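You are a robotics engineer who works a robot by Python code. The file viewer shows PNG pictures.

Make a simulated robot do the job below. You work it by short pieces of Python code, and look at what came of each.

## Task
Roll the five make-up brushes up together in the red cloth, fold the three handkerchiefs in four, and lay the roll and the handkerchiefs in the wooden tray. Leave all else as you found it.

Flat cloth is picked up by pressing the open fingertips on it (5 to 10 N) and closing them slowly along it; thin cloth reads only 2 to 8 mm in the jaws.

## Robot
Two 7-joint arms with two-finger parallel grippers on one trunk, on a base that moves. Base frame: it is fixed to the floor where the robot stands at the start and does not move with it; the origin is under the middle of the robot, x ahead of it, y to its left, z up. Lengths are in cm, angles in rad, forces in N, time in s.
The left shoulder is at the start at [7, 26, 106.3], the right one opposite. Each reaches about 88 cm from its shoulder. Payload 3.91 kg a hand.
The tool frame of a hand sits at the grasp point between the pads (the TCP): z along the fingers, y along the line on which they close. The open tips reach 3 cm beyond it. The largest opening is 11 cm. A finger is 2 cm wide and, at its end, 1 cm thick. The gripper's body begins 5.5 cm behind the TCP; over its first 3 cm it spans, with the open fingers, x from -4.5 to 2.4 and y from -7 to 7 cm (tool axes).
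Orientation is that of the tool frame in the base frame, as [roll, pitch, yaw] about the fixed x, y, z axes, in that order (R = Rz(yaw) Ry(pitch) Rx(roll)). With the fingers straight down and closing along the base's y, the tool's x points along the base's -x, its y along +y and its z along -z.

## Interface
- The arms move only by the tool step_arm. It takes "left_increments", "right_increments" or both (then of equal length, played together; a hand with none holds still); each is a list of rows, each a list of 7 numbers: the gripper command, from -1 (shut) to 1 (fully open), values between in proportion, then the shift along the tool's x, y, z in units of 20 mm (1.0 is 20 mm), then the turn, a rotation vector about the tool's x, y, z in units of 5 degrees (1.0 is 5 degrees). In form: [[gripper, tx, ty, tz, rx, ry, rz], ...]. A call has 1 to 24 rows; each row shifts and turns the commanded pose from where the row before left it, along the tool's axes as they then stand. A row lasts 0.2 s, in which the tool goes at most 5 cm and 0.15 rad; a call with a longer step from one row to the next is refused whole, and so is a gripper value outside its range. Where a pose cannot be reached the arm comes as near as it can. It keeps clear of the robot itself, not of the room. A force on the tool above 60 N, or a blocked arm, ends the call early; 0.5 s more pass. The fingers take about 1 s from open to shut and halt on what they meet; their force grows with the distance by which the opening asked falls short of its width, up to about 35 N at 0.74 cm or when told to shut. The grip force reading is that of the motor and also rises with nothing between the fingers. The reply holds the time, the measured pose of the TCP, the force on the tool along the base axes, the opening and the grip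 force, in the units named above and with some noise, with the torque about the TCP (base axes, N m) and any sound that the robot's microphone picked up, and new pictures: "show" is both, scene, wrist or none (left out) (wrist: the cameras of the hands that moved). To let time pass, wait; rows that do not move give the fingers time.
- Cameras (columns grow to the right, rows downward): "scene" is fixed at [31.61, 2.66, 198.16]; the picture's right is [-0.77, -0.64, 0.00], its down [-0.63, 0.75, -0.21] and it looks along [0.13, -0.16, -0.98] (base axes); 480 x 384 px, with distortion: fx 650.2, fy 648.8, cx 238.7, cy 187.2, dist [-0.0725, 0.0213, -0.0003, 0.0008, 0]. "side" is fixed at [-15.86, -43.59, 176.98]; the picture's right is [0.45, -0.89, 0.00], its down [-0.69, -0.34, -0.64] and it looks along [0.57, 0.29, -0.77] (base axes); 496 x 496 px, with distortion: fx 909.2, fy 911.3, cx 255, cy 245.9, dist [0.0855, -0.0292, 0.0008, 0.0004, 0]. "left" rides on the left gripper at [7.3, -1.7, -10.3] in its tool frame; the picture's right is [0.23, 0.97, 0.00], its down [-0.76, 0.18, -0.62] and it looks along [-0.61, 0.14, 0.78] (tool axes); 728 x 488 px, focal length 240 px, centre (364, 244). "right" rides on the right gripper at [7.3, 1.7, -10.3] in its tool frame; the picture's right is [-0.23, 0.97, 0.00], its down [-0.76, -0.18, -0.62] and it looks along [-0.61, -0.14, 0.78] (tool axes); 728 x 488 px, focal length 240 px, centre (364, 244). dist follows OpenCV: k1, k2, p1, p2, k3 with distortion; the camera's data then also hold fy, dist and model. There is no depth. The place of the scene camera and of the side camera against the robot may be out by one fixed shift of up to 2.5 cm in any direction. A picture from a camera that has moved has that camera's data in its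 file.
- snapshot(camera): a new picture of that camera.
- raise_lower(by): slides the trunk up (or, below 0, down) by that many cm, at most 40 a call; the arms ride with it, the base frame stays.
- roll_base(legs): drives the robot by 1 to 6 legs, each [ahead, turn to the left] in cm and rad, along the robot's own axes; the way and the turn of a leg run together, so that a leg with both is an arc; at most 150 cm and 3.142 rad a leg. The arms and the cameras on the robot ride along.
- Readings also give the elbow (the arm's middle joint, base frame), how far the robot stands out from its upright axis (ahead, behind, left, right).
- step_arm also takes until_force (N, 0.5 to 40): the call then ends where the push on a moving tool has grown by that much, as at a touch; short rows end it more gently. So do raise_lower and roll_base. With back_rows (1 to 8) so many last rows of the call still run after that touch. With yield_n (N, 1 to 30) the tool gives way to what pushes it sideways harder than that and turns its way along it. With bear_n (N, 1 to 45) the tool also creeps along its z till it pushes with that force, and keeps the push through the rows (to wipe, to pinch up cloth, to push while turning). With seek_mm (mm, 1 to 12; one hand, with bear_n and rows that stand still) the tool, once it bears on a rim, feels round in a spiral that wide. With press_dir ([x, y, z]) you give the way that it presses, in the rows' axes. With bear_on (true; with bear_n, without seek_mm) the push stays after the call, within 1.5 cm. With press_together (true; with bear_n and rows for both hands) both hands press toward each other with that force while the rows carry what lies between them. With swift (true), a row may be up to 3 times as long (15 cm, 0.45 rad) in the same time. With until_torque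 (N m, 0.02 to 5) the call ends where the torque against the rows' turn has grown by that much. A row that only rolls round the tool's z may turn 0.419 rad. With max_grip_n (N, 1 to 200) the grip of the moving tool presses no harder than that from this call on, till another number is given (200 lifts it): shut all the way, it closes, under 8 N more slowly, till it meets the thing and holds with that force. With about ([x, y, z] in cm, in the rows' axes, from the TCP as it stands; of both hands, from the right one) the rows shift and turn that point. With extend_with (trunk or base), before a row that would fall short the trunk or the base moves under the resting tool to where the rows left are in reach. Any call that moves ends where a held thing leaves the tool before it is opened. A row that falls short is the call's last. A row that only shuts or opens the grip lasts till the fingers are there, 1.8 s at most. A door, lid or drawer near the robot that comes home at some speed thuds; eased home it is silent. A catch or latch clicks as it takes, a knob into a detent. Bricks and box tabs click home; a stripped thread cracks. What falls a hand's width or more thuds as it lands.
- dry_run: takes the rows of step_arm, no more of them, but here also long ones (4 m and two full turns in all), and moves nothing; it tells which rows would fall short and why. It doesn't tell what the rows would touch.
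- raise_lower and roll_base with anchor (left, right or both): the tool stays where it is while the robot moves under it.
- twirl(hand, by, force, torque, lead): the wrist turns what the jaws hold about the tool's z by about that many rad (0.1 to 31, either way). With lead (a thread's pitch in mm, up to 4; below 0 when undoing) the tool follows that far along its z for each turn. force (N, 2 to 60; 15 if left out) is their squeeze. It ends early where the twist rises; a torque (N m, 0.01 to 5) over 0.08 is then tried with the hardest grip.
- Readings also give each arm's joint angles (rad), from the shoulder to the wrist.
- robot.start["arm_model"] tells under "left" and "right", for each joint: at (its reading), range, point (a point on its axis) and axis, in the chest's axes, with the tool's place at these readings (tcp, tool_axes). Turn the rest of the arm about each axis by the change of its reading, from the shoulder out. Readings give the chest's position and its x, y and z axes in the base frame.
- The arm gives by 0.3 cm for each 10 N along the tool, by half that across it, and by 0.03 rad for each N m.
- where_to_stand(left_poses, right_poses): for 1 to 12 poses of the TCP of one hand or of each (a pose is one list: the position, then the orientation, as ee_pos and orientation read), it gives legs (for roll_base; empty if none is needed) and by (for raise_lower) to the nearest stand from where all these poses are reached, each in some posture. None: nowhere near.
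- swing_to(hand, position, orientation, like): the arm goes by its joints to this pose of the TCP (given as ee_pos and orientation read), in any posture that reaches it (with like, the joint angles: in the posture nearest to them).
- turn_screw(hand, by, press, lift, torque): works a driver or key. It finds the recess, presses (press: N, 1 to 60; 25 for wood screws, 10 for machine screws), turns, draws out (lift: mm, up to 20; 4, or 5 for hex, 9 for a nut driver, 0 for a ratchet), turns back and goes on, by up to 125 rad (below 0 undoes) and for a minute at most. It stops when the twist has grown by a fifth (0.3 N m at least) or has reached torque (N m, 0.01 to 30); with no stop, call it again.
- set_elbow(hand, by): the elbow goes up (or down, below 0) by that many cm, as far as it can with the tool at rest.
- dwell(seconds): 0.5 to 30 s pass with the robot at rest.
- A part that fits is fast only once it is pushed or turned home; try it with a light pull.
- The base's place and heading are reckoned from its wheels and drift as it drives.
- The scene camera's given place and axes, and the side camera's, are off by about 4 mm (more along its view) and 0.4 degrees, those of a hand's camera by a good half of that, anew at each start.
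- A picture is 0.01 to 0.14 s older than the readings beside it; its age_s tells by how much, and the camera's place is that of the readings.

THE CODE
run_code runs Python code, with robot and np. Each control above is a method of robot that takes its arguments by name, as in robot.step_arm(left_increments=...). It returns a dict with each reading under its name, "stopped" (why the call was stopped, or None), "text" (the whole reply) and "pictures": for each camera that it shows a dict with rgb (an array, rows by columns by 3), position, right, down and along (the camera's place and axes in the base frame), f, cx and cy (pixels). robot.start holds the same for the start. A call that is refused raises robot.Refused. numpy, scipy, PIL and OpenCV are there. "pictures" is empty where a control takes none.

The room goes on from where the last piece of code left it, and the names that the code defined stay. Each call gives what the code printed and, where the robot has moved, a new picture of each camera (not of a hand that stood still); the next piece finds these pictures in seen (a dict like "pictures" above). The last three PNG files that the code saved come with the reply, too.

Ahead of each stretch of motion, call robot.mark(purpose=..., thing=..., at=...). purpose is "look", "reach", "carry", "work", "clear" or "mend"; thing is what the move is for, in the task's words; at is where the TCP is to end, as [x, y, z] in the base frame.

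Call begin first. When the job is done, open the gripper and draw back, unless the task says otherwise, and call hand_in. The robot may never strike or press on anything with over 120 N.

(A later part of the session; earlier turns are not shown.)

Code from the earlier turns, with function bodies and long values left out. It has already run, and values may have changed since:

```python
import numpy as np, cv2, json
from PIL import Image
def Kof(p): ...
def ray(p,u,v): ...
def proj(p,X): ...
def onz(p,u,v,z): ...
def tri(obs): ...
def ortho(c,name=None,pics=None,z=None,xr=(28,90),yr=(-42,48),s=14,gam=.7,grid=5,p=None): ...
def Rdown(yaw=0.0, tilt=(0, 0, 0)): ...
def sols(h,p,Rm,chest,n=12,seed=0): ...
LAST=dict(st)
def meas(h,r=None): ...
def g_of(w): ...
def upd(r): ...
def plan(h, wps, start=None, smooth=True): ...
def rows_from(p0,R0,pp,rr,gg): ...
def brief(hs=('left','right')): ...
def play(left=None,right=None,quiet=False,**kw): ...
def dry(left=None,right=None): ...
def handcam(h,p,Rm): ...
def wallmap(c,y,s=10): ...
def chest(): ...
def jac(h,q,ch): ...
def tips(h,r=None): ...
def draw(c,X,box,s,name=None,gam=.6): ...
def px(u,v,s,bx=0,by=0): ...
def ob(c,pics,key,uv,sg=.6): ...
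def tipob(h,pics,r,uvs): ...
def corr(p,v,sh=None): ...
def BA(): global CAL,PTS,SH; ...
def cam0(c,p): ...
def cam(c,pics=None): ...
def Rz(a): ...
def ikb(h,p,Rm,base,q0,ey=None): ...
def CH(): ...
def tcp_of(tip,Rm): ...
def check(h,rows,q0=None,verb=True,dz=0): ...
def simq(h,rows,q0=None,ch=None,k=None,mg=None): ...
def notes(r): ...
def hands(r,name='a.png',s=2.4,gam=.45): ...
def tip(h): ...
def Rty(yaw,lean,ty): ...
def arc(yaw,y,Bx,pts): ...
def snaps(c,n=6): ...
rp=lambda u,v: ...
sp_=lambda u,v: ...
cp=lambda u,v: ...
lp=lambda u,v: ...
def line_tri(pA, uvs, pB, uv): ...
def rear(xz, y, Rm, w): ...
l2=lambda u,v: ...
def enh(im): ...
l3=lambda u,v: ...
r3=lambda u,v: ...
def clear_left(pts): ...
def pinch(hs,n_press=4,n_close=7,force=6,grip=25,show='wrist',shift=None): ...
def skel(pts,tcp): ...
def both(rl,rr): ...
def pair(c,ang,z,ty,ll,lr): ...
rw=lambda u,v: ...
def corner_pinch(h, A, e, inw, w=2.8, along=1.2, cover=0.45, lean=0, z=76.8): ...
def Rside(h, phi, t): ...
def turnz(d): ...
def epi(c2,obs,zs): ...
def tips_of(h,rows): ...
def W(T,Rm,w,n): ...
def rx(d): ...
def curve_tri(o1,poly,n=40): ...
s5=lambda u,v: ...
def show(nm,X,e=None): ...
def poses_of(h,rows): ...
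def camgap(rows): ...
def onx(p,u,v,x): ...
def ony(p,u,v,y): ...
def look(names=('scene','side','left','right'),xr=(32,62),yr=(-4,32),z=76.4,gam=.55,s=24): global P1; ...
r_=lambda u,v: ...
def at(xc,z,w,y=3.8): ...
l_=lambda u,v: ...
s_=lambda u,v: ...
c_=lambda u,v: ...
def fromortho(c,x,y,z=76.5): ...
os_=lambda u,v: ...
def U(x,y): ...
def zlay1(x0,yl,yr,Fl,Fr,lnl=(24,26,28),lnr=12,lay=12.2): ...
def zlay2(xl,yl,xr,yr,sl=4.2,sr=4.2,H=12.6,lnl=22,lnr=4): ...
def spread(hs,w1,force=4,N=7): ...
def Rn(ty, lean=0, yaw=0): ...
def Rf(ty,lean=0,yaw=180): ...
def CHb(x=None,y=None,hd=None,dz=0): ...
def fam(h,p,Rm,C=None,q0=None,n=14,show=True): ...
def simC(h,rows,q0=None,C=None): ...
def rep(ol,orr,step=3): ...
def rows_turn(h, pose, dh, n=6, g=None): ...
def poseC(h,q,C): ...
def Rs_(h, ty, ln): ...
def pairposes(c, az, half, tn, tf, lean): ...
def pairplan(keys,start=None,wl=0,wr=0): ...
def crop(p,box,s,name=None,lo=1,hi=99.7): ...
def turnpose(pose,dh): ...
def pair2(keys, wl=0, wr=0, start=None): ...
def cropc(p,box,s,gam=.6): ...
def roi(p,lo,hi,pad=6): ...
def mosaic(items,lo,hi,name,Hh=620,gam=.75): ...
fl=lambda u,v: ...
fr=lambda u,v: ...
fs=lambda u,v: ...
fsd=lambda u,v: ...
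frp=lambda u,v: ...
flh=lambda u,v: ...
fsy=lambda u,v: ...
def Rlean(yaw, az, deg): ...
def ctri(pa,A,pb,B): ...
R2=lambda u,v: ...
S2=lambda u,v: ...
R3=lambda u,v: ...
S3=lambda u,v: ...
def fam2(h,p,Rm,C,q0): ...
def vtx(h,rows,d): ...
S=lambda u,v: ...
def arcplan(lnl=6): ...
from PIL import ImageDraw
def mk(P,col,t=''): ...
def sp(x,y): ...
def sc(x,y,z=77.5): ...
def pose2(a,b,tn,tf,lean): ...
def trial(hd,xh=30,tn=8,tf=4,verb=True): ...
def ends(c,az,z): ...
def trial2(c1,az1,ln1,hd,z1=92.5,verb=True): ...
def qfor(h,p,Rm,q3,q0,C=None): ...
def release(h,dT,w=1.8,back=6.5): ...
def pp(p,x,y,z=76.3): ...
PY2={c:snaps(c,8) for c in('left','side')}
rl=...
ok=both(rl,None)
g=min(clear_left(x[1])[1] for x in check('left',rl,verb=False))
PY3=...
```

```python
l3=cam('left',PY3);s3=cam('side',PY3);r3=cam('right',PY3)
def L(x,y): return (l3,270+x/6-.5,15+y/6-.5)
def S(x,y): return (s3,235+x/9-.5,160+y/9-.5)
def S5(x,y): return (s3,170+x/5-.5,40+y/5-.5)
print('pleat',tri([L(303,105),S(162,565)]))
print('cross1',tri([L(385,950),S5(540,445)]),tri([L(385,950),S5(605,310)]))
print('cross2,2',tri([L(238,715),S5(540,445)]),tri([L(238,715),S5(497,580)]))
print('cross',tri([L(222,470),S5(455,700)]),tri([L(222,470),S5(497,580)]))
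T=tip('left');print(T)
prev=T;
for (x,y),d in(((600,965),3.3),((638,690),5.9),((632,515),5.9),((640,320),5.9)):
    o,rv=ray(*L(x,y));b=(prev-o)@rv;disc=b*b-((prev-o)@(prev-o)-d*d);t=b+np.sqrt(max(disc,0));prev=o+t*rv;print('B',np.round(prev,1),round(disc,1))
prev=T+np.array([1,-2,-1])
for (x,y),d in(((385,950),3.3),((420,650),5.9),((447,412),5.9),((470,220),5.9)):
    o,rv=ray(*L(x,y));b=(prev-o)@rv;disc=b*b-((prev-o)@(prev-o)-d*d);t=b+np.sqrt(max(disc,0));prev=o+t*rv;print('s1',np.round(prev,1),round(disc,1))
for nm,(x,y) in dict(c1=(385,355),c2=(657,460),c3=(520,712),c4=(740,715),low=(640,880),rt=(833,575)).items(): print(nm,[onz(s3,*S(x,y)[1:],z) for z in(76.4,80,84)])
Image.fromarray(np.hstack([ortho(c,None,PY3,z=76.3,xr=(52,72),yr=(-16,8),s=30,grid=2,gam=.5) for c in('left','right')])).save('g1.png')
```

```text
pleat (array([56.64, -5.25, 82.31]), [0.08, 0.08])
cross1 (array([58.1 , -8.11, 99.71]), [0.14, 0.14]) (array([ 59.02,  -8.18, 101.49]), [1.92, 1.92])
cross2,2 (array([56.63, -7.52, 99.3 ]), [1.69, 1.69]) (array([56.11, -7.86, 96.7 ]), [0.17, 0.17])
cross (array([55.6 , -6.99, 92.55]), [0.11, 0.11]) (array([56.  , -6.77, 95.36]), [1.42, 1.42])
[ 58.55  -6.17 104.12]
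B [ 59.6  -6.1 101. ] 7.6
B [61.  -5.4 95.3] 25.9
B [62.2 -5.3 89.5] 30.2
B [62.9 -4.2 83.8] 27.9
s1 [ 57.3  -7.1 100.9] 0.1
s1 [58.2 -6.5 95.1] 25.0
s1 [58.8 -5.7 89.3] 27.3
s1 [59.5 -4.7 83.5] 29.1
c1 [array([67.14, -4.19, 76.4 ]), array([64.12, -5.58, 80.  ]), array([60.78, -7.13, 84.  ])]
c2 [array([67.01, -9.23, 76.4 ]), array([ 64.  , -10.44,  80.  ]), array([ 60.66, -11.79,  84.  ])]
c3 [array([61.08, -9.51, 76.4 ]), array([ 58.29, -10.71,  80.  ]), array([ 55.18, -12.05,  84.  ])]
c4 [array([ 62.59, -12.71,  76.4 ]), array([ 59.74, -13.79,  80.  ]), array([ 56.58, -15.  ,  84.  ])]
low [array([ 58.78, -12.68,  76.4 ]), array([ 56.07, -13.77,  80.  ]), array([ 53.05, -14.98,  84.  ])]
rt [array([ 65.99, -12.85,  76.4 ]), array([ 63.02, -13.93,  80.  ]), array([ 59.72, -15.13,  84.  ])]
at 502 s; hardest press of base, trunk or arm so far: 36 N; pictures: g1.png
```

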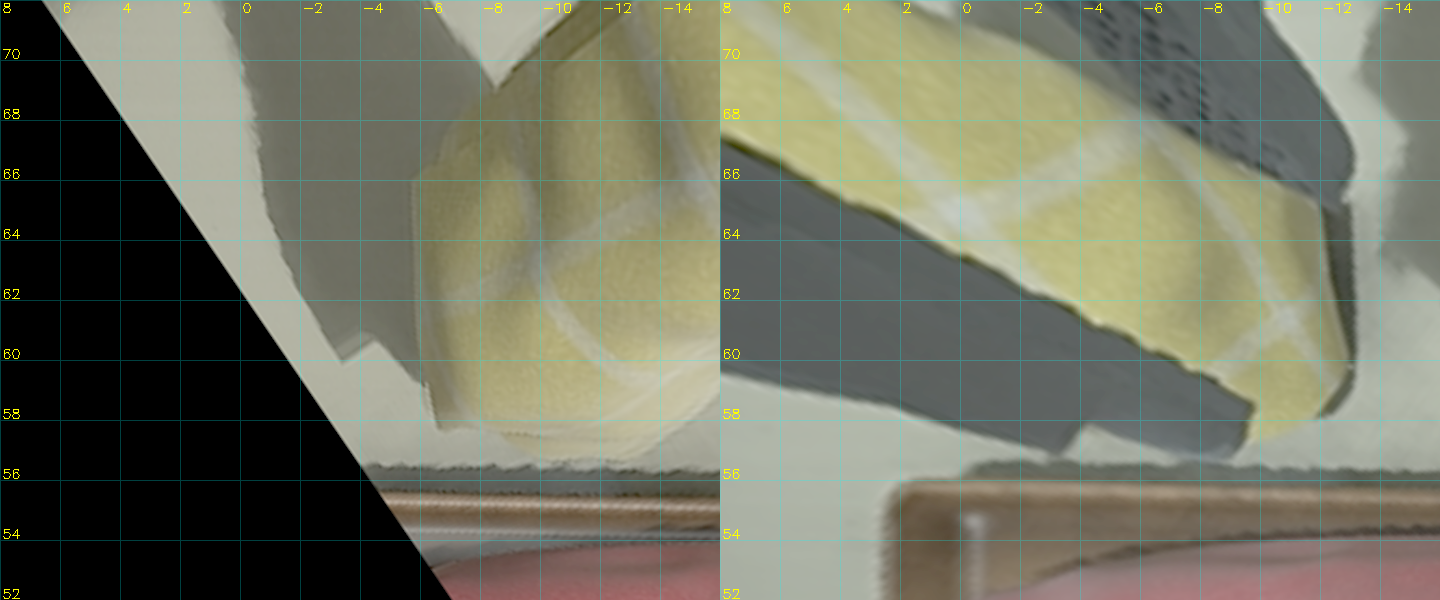

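```python
rl=plan('left',[W((57.5,-6,108.5),Rlean(-112,155,26),0,7),W((57.2,-6,109.5),Rlean(-156,158,28),0,7),W((57.2,-6,109.5),Rlean(-198,160,28),0,7)])
rr=plan('right',[W((53.5,-21.5,91),Rside('right',63,42),3.0,10),W((52,-20.5,89),Rside('right',60,66),3.0,11)])
ok=both(rl,rr);g=min(clear_left(x[1])[1] for x in check('left',rl,verb=False))
rep(check('left',rl,verb=False),check('right',rr,verb=False),4)
p,Rm=poses_of('right',rr)[-1];print('cam',p+Rm@np.array([7.3,1.7,-10.3]))
```

```text
left: end elbow [ 24.91  15.85 132.52] q [ 2.7   0.07 -2.18  1.52 -0.81  0.71 -0.32] err 0.00 elbow ymax/xmax 17.7/32.7 gaps wall/dryer [17.24  8.76]
right: end elbow [ 33.51 -66.88 104.16] q [ 1.85  1.04 -1.85  2.39 -0.34 -0.3   1.78] err 0.00 elbow ymax/xmax -50.9/38.9
arm-arm min 22.9 end 35.2
dry: every row is in reach
0 [ 2.42  0.11 -1.87  1.4  -1.2   0.59  1.61] [ 33.  18. 127.] 0.0 | [ 2.25  0.5  -1.95  1.88 -1.    0.46  1.95] [ 39. -51. 120.] 0.0 22.9
4 [ 2.51  0.11 -1.93  1.42 -1.14  0.64  1.22] [ 30.  17. 129.] 0.0 | [ 2.22  0.65 -1.91  2.02 -0.9   0.31  2.02] [ 38. -56. 118.] 0.0 26.9
8 [ 2.58  0.11 -1.99  1.45 -1.05  0.66  0.83] [ 28.  17. 130.] 0.0 | [ 2.18  0.79 -1.88  2.16 -0.79  0.16  2.05] [ 36. -60. 115.] 0.0 30.1
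12 [ 2.63  0.1  -2.06  1.49 -0.96  0.68  0.45] [ 27.  17. 131.] 0.0 | [ 2.11  0.89 -1.86  2.26 -0.67 -0.    2.03] [ 35. -63. 112.] 0.0 31.8
16 [ 2.67  0.09 -2.12  1.51 -0.87  0.69  0.07] [ 26.  16. 132.] 0.0 | [ 1.99  0.97 -1.86  2.35 -0.52 -0.18  1.94] [ 34. -65. 108.] 0.0 33.7
20 [ 2.7   0.07 -2.18  1.52 -0.81  0.71 -0.32] [ 25.  16. 133.] 0.0 | [ 1.85  1.04 -1.85  2.39 -0.34 -0.3   1.78] [ 34. -67. 104.] 0.0 35.2
20 [ 2.7   0.07 -2.18  1.52 -0.81  0.71 -0.32] [ 25.  16. 133.] 0.0 | [ 1.85  1.04 -1.85  2.39 -0.34 -0.3   1.78] [ 34. -67. 104.] 0.0 35.2
cam [ 42.97 -32.74  87.74]
at 502 s; hardest press of base, trunk or arm so far: 36 N; pictures: scene, side
```

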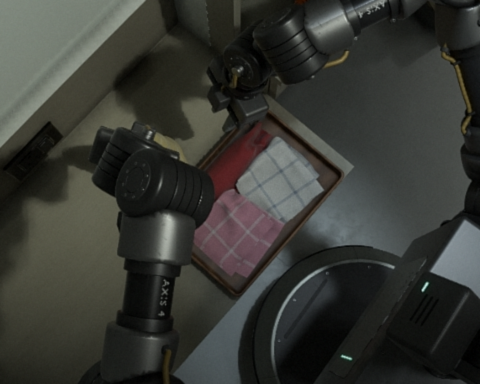

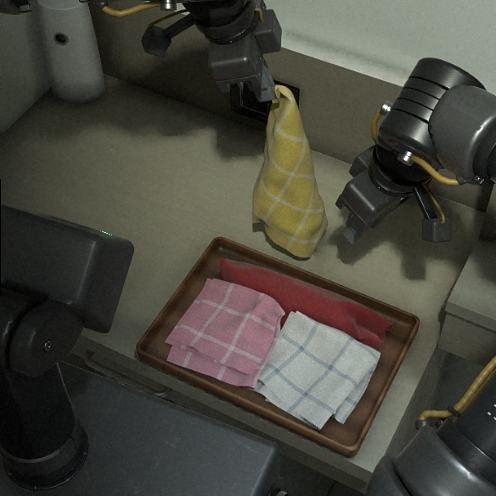

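```python
rr=plan('right',[W((54,-21.3,91),Rside('right',63,38),3.0,10),W((53.2,-20,89.5),Rside('right',60,58),3.0,11)])
if both(rl,rr):
    robot.mark(purpose='reach',thing='yellow handkerchief',at=[56,-13,87])
    r=play(rl,rr,show='none');print(tip('left'),tip('right'))
    upd(robot.dwell(seconds=0.6))
    PY4={c:snaps(c,8) for c in('left','right','side','scene')}
    Image.fromarray(np.hstack([cropc(cam('left',PY4),(260,20,480,310),3,.5),cropc(cam('right',PY4),(250,20,470,310),3,.5)])).save('g1.png')
    Image.fromarray(cropc(cam('side',PY4),(190,40,370,280),5,.55)).save('g2.png')
```

```text
left: end elbow [ 24.91  15.85 132.52] q [ 2.7   0.07 -2.18  1.52 -0.81  0.71 -0.32] err 0.00 elbow ymax/xmax 17.7/32.7 gaps wall/dryer [17.24  8.76]
right: end elbow [ 35.24 -64.49 107.94] q [ 1.97  0.94 -1.85  2.33 -0.51 -0.21  1.95] err 0.00 elbow ymax/xmax -50.7/38.9
arm-arm min 22.8 end 33.0
dry: every row is in reach
left pos [ 55.8   -5.53 112.12] F [0.1 0.7 0.2] w 0.17 gf 30.7 elb [ 25.9  16.4 132. ] q [ 2.66  0.08 -2.1   1.51 -0.9   0.68 -0.36]
right pos [ 51.93 -22.19  91.1 ] F [0.1 0.1 0.5] w 2.81 gf 0.0 elb [ 35.3 -64.4 108.1] q [ 1.98  0.94 -1.85  2.32 -0.52 -0.2   1.96]
[ 57.13  -6.01 109.47] [ 53.2  -20.    89.49]
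at 509 s; hardest press of base, trunk or arm so far: 36 N; pictures: scene, right, left, side, g1.png, g2.png
```

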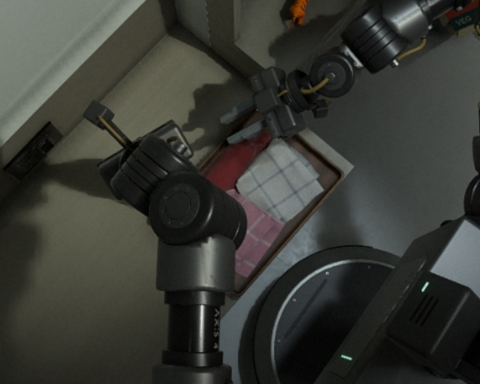

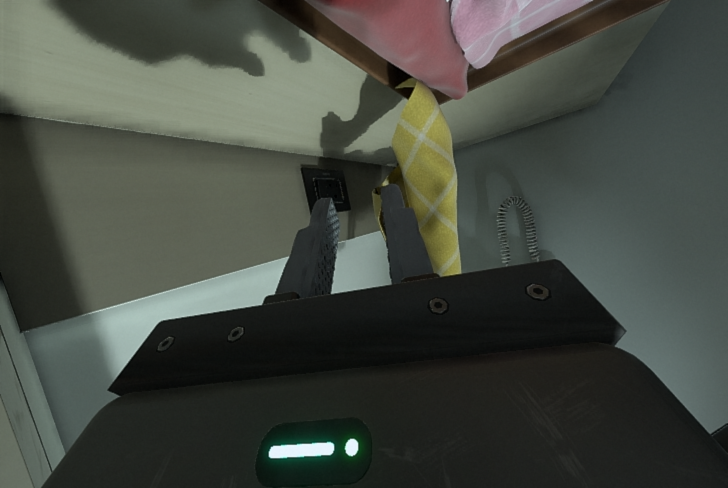

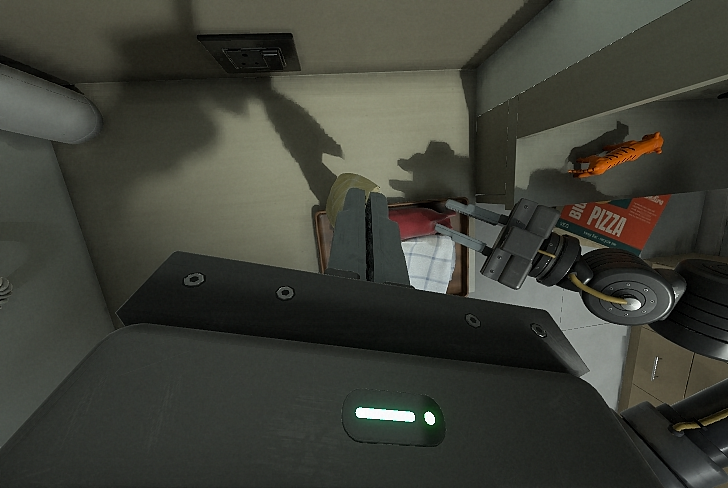

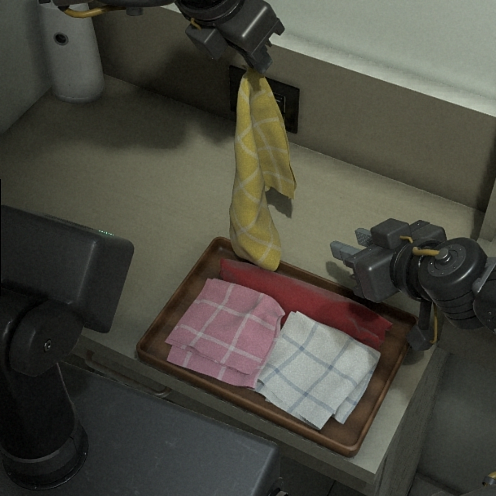

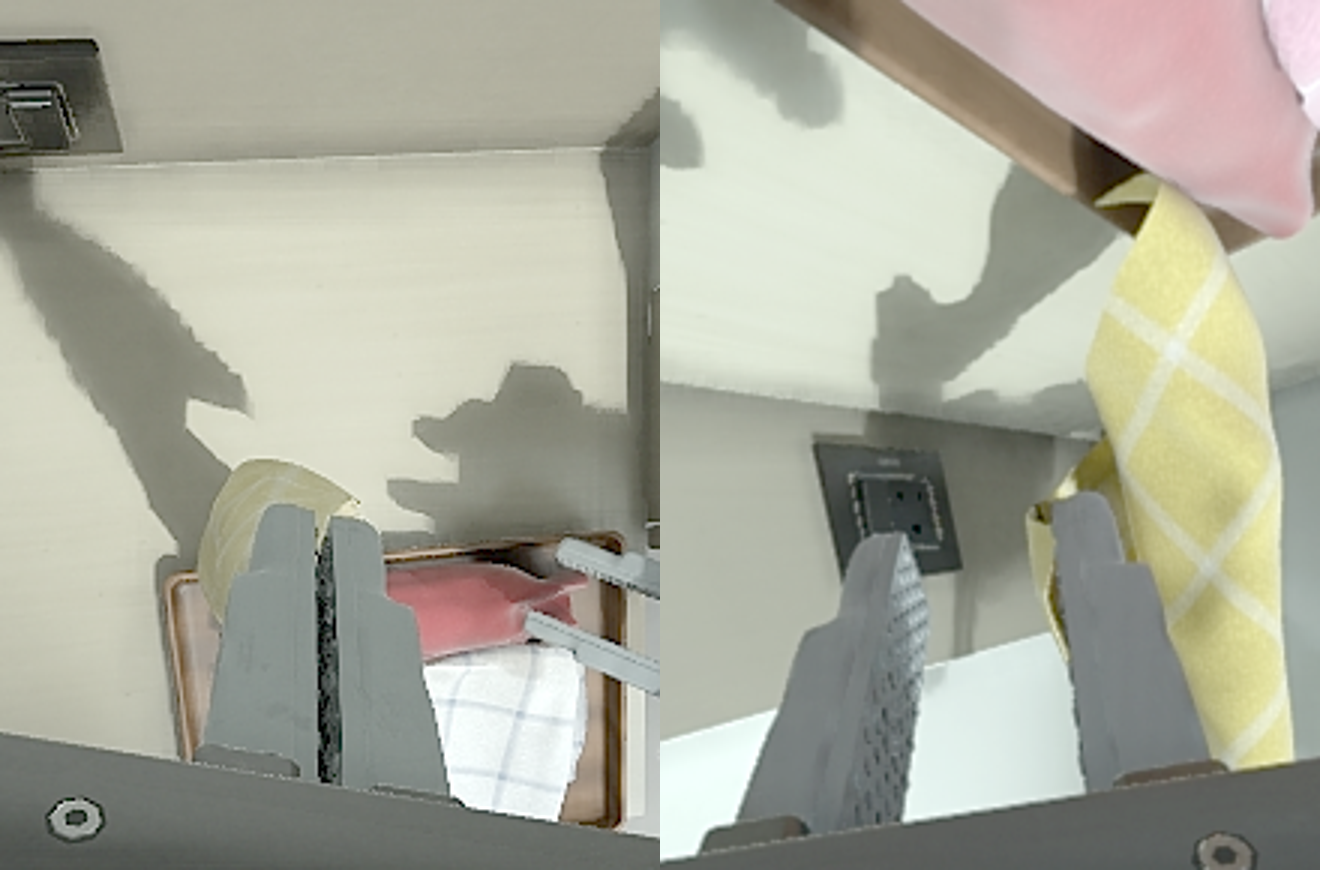

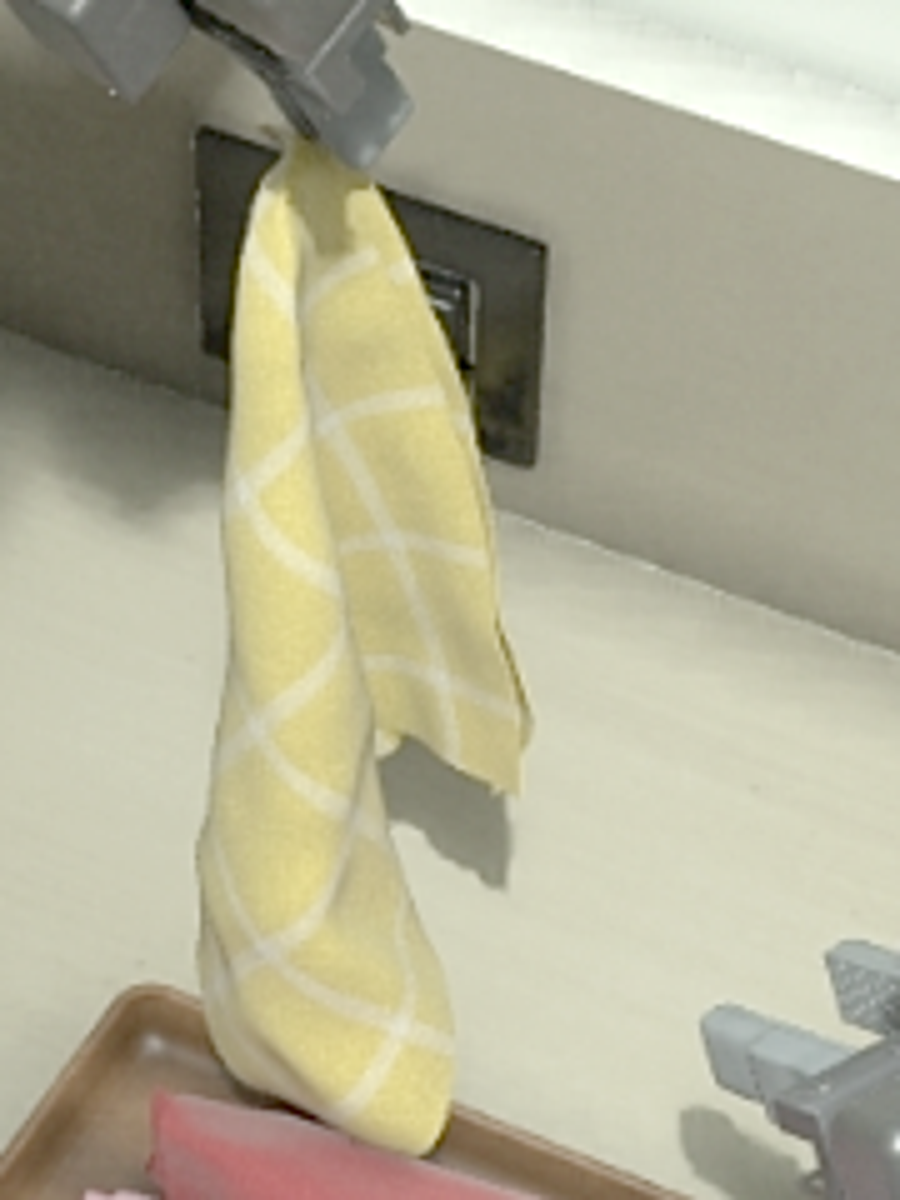

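```python
PY4={c:snaps(c,16) for c in('left','right','side')}
Image.fromarray(cropc(cam('side',PY4),(255,150,310,215),16,.55)).save('g1.png')
Image.fromarray(cropc(cam('right',PY4),(355,145,425,255),10,.5)).save('g2.png')
Image.fromarray(cropc(cam('left',PY4),(315,160,400,225),13,.5)).save('g3.png')
print([np.round(cam(c,PY4)['position'],1) for c in('left','right')])
```

```text
[array([ 58. ,  -4.2, 124.6]), array([ 44.2, -31.6,  90.4])]
at 509 s; hardest press of base, trunk or arm so far: 36 N; pictures: g1.png, g2.png, g3.png
```

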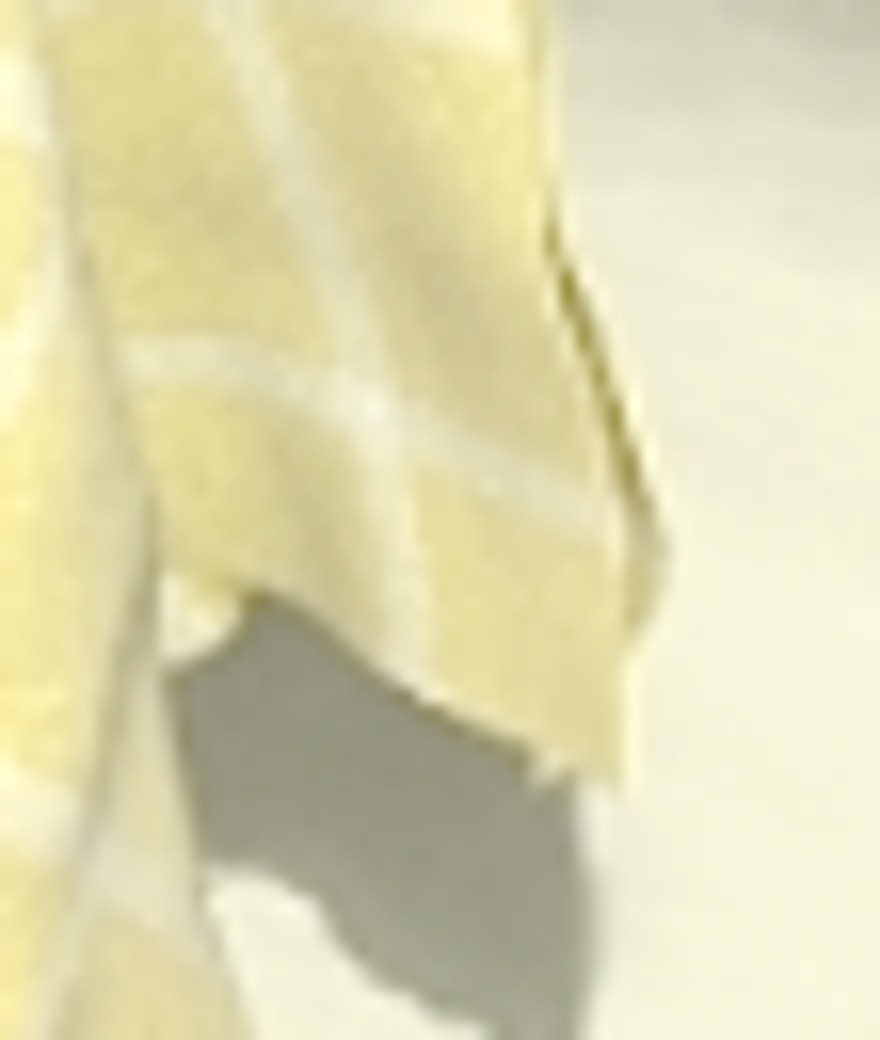

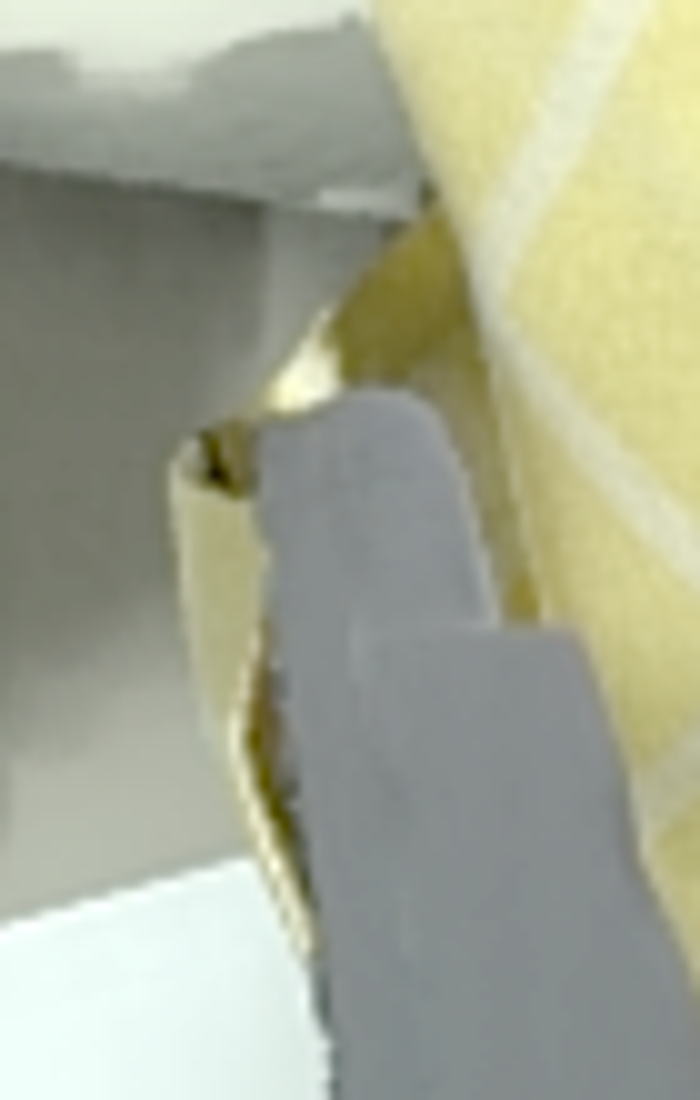

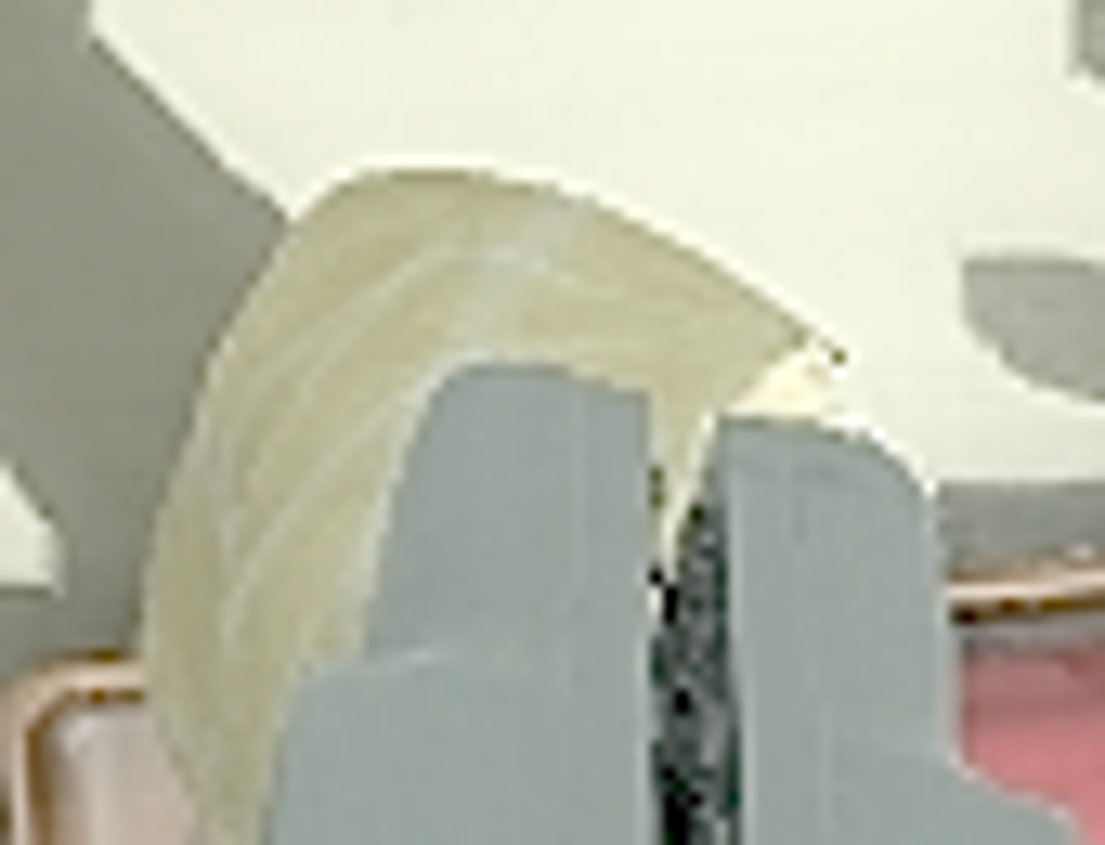

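```python
l4=cam('left',PY4);s4=cam('side',PY4);r4=cam('right',PY4)
S=lambda x,y:(s4,255+x/16-.5,150+y/16-.5);Rr_=lambda x,y:(r4,355+x/10-.5,145+y/10-.5);L=lambda x,y:(l4,315+x/13-.5,160+y/13-.5)
im=Image.fromarray(cropc(r4,(345,135,435,255),9,.5));d=ImageDraw.Draw(im)
for nm,pt,col in(('A',S(620,790),'red'),('B',S(545,785),'blue'),('bulge',S(668,560),'green'),('Cl',S(170,670),'purple')):
    for z in range(82,94):
        P=np.array(onz(*pt,z));u,v=np.ravel(proj(r4,P))[:2];x=(u+.5-345)*9;y=(v+.5-135)*9;d.ellipse([x-3,y-3,x+3,y+3],fill=col);d.text((x+4,y),nm+str(z),fill=col)
    print(nm,[np.round(onz(*pt,z),1).tolist() for z in(84,86,88,90)])
im.save('g1.png')
print(tri([L(835,360),S(668,560)]),tri([L(835,360),Rr_(175,460)]),tri([S(668,560),Rr_(175,460)]))
```

```text
A [[61.8, -9.1, 84.0], [60.1, -9.8, 86.0], [58.4, -10.6, 88.0], [56.7, -11.3, 90.0]]
B [[61.5, -8.5, 84.0], [59.8, -9.2, 86.0], [58.2, -10.0, 88.0], [56.5, -10.7, 90.0]]
bulge [[64.4, -8.3, 84.0], [62.7, -9.1, 86.0], [60.9, -9.8, 88.0], [59.2, -10.6, 90.0]]
Cl [[61.3, -5.0, 84.0], [59.6, -5.8, 86.0], [57.9, -6.6, 88.0], [56.3, -7.4, 90.0]]
(array([ 58.42, -10.73,  90.75]), [0.16, 0.16]) (array([ 58.28, -11.12,  87.63]), [0.11, 0.11]) (array([60.14, -9.51, 87.77]), [0.85, 0.85])
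at 509 s; hardest press of base, trunk or arm so far: 36 N; pictures: g1.png
```

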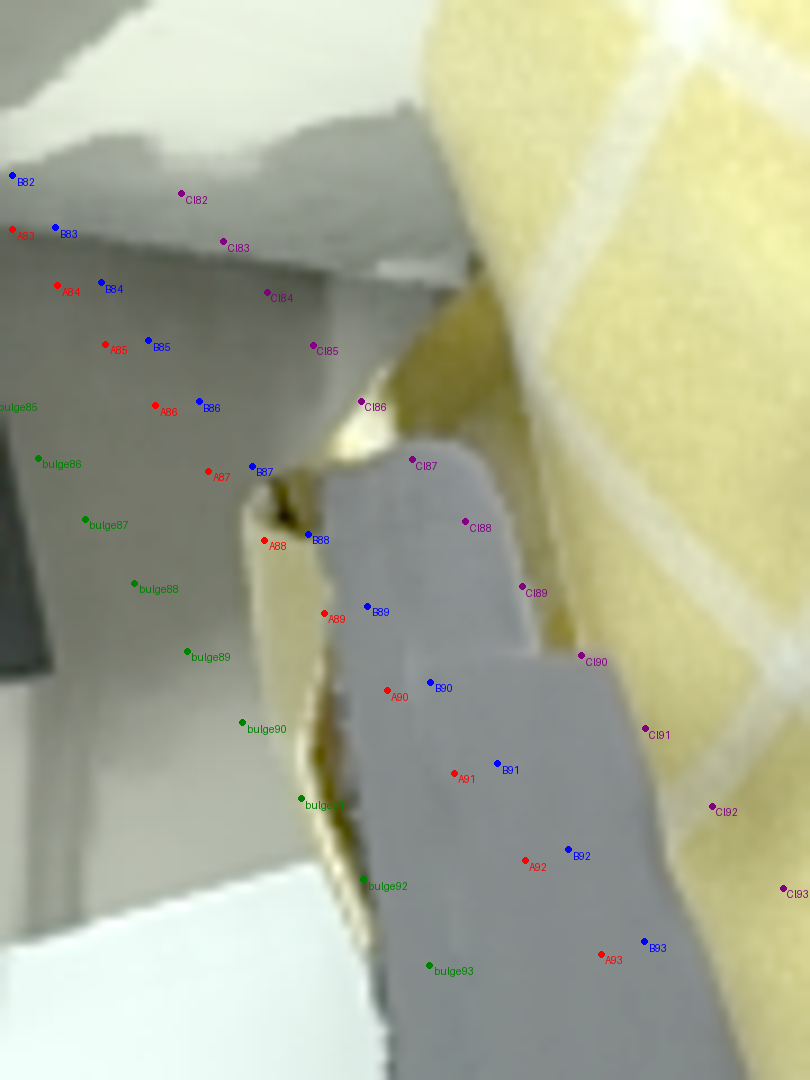

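```python
def atd(obs,P0,d):
    o,rv=ray(*obs);b=(P0-o)@rv;disc=b*b-((P0-o)@(P0-o)-d*d);s=np.sqrt(max(disc,0));return [np.round(o+(b+k*s)*rv,1) for k in(-1,1)],round(disc,1)
for z in(88.3,89.3):
    P0=np.array(onz(*S(620,790),z));print(P0,np.linalg.norm(P0-tip('left')))
    print(' edge',atd(S(612,532),P0,3.3));print(' bottom',atd(S(420,690),P0,3.3));print(' cross',atd(S(380,410),P0,4.67));print(' far',atd(S(260,595),P0,6))
Image.fromarray(ortho('left',None,PY4,z=87,xr=(52,66),yr=(-14,2),s=60,grid=1,gam=.55)).save('g1.png')
Image.fromarray(cropc(r4,(370,60,480,280),5,.55)).save('g2.png')
```

```text
[ 58.13 -10.68  88.3 ] 21.68312003164042
 edge ([array([ 57.9, -10.6,  91.6]), array([61.1, -9.2, 87.9])], np.float64(6.4))
 bottom ([array([56.3, -9.7, 90.8]), array([59.7, -8.1, 86.8])], np.float64(7.5))
 cross ([array([57.5, -8.7, 92.5]), array([61.1, -7.1, 88.4])], np.float64(8.0))
 far ([array([54.8, -8.9, 93. ]), array([60.9, -6. , 85.8])], np.float64(24.5))
[ 57.28 -11.05  89.3 ] 20.771573755229916
 edge ([array([ 57. , -11. ,  92.6]), array([60.2, -9.6, 88.9])], np.float64(6.5))
 bottom ([array([ 55.4, -10.1,  91.8]), array([58.8, -8.5, 87.8])], np.float64(7.5))
 cross ([array([56.6, -9.1, 93.5]), array([60.2, -7.4, 89.4])], np.float64(8.3))
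 far ([array([53.9, -9.3, 94. ]), array([60.1, -6.4, 86.8])], np.float64(24.8))
at 509 s; hardest press of base, trunk or arm so far: 36 N; pictures: g1.png, g2.png
```

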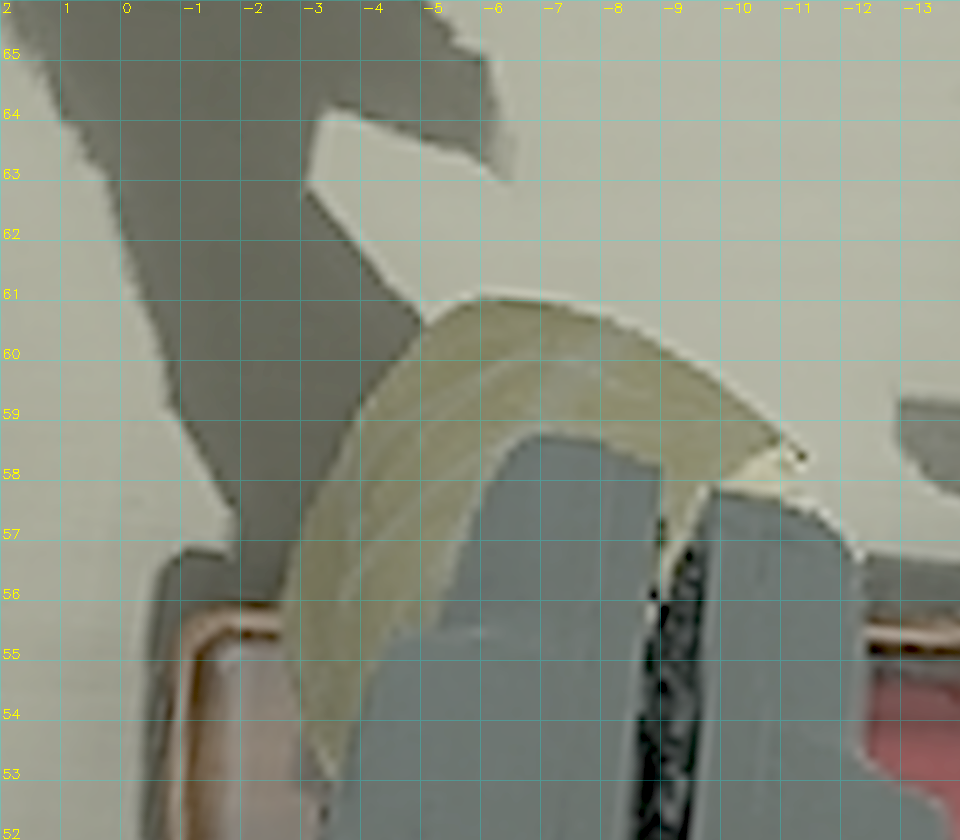

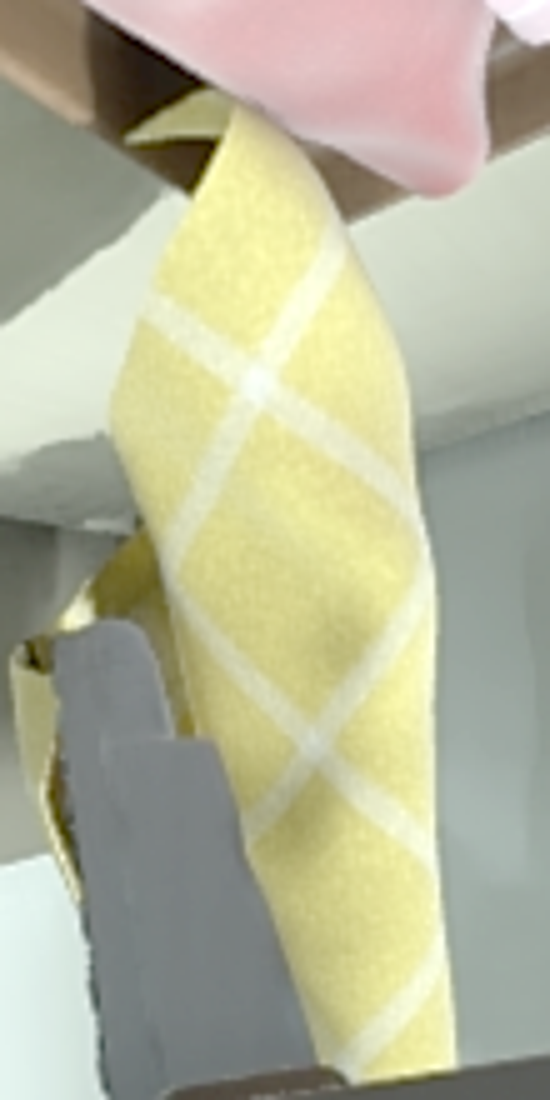

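```python
rr=plan('right',[W((55.6,-15.6,87.3),Rside('right',64,68),3.4,6)])
if both(None,rr):
    r=play(None,rr,show='none');print(tip('right'))
    PY5={c:snaps(c,14) for c in('right','side')}
    Image.fromarray(cropc(cam('right',PY5),(310,120,430,280),8,.5)).save('g1.png')
    Image.fromarray(cropc(cam('side',PY5),(240,140,350,260),9,.55)).save('g2.png')
```

```text
right: end elbow [ 38.16 -62.83 102.51] q [ 1.73  0.88 -1.83  2.22 -0.23 -0.25  1.67] err 0.00 elbow ymax/xmax -62.8/38.2
arm-arm min 33.0 end 33.4
dry: every row is in reach
right pos [ 54.44 -18.08  88.36] F [ 0.  -0.4  0.8] w 3.4 gf 0.1 elb [ 38.1 -62.9 102.1] q [ 1.71  0.89 -1.81  2.22 -0.23 -0.26  1.67]
[ 55.68 -15.58  87.26]
at 510 s; hardest press of base, trunk or arm so far: 36 N; pictures: scene, right, side, g1.png, g2.png
```

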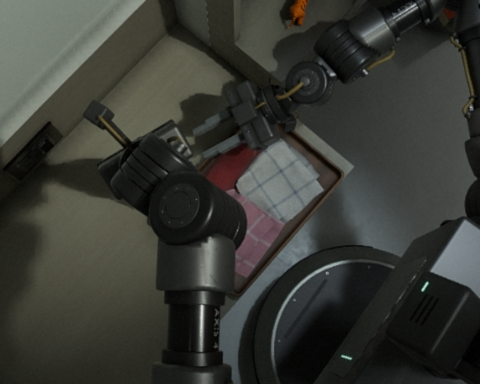

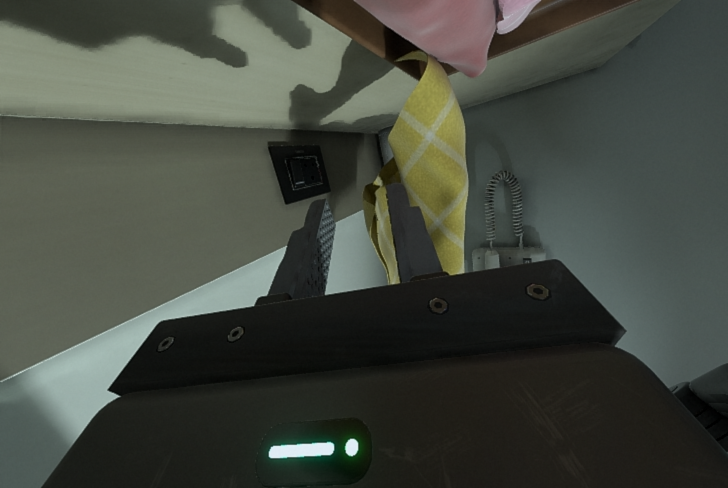

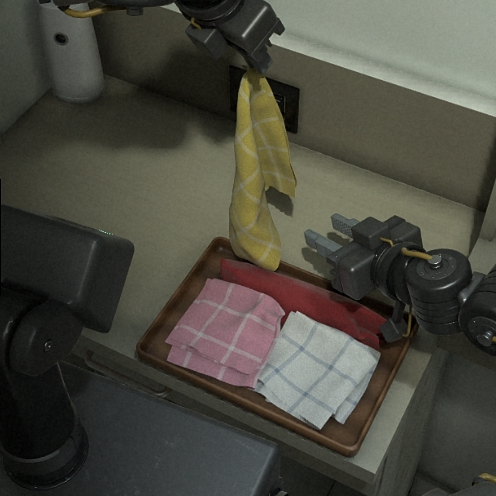

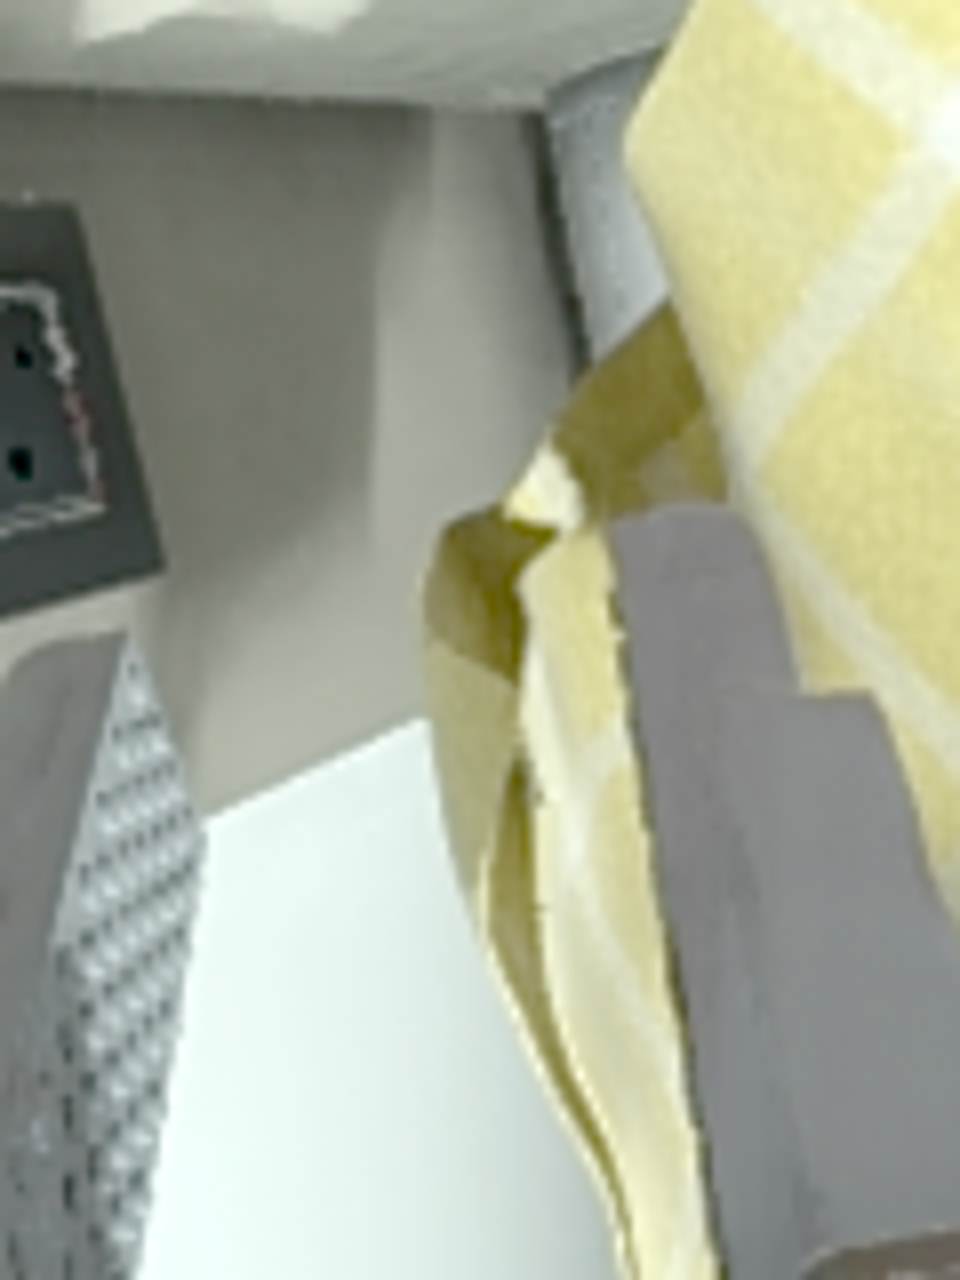

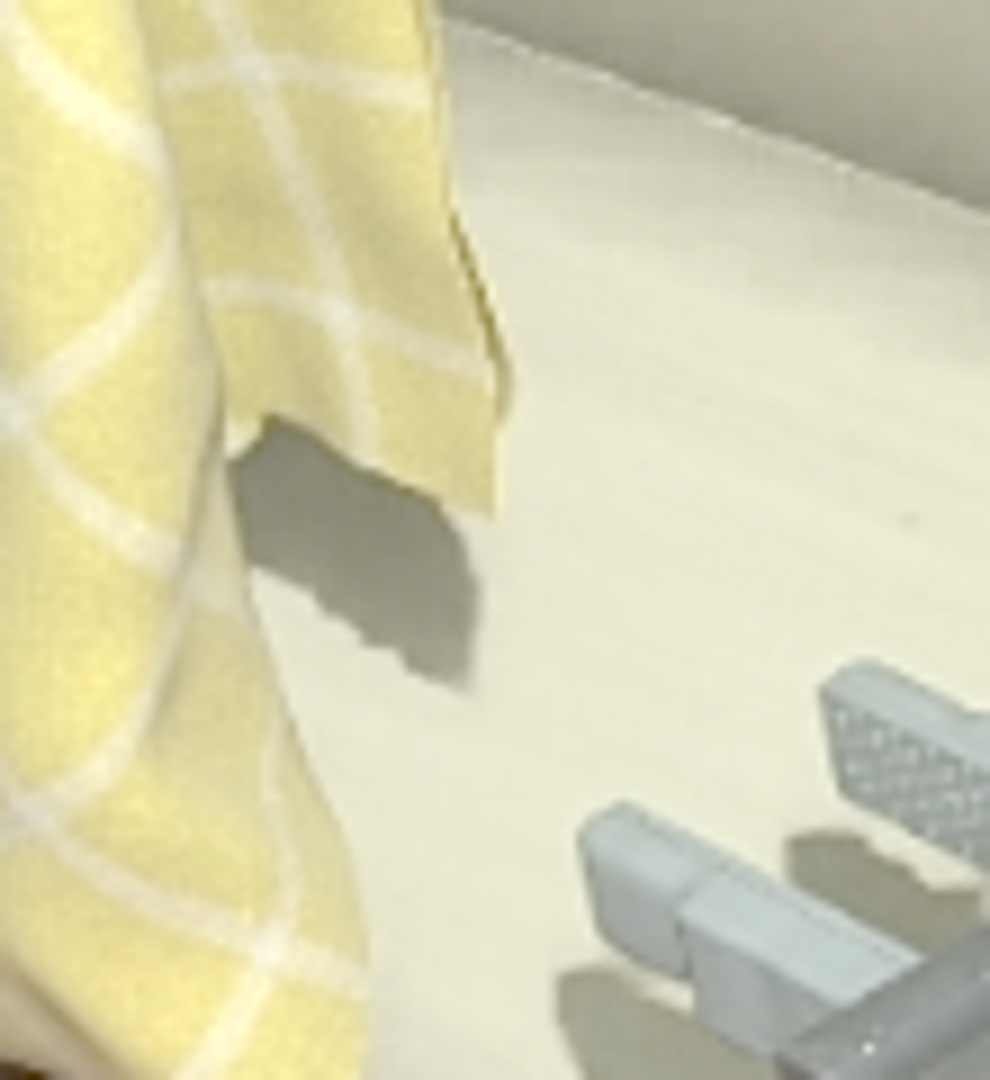

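```python
r5=cam('right',PY5);s5=cam('side',PY5);p,Rm=meas('right');T=tip('right');w=LAST['right_width']
im=Image.fromarray(cropc(s5,(280,190,350,260),14,.55));d=ImageDraw.Draw(im)
for sy in(-1,1):
  for k in(0,1):
    for sx in(-1,1):
        u,v=np.ravel(proj(s5,T+Rm[:,0]*sx+Rm[:,1]*sy*(w/2+k)))[:2];x=(u+.5-280)*14;y=(v+.5-190)*14;d.ellipse([x-3,y-3,x+3,y+3],fill='red' if k==0 else 'blue')
im.save('g1.png')
R5=lambda x,y:(r5,310+x/8-.5,120+y/8-.5)
for du,dv in((0,0),(2,2),(3,3)):
    X=tri([R5(520,580),(s5,240+495/9-.5+du,140+518/9-.5+dv)]);print(du,dv,X,np.round(Rm.T@(X[0]-T),2))
print('edge stripe',tri([R5(535,680),(s5,240+492/9-.5,140+385/9-.5)]),tri([R5(545,860),(s5,240+492/9-.5,140+385/9-.5)]))
print('dogear',tri([R5(430,645),(r4,355+175/10-.5,145+460/10-.5)]))
print(Rm)
Image.fromarray(cropc(r5,(350,160,410,250),12,.6)).save('g2.png')
```

```text
0 0 (array([ 58.35, -10.18,  87.51]), [0.72, 0.72]) [-2.45  0.01  5.51]
2 2 (array([ 58.14, -10.55,  87.48]), [0.74, 0.74]) [-2.27  0.03  5.13]
3 3 (array([ 58.04, -10.74,  87.47]), [0.75, 0.75]) [-2.18  0.04  4.93]
edge stripe (array([59.22, -9.38, 88.87]), [1.06, 1.06]) (array([ 58.53, -10.13,  90.43]), [0.48, 0.48])
dogear (array([ 58.42, -10.79,  87.58]), [0.04, 0.04])
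[[-0.16 -0.9   0.41]
 [-0.33  0.44  0.83]
 [-0.93 -0.   -0.37]]
at 510 s; hardest press of base, trunk or arm so far: 36 N; pictures: g1.png, g2.png
```

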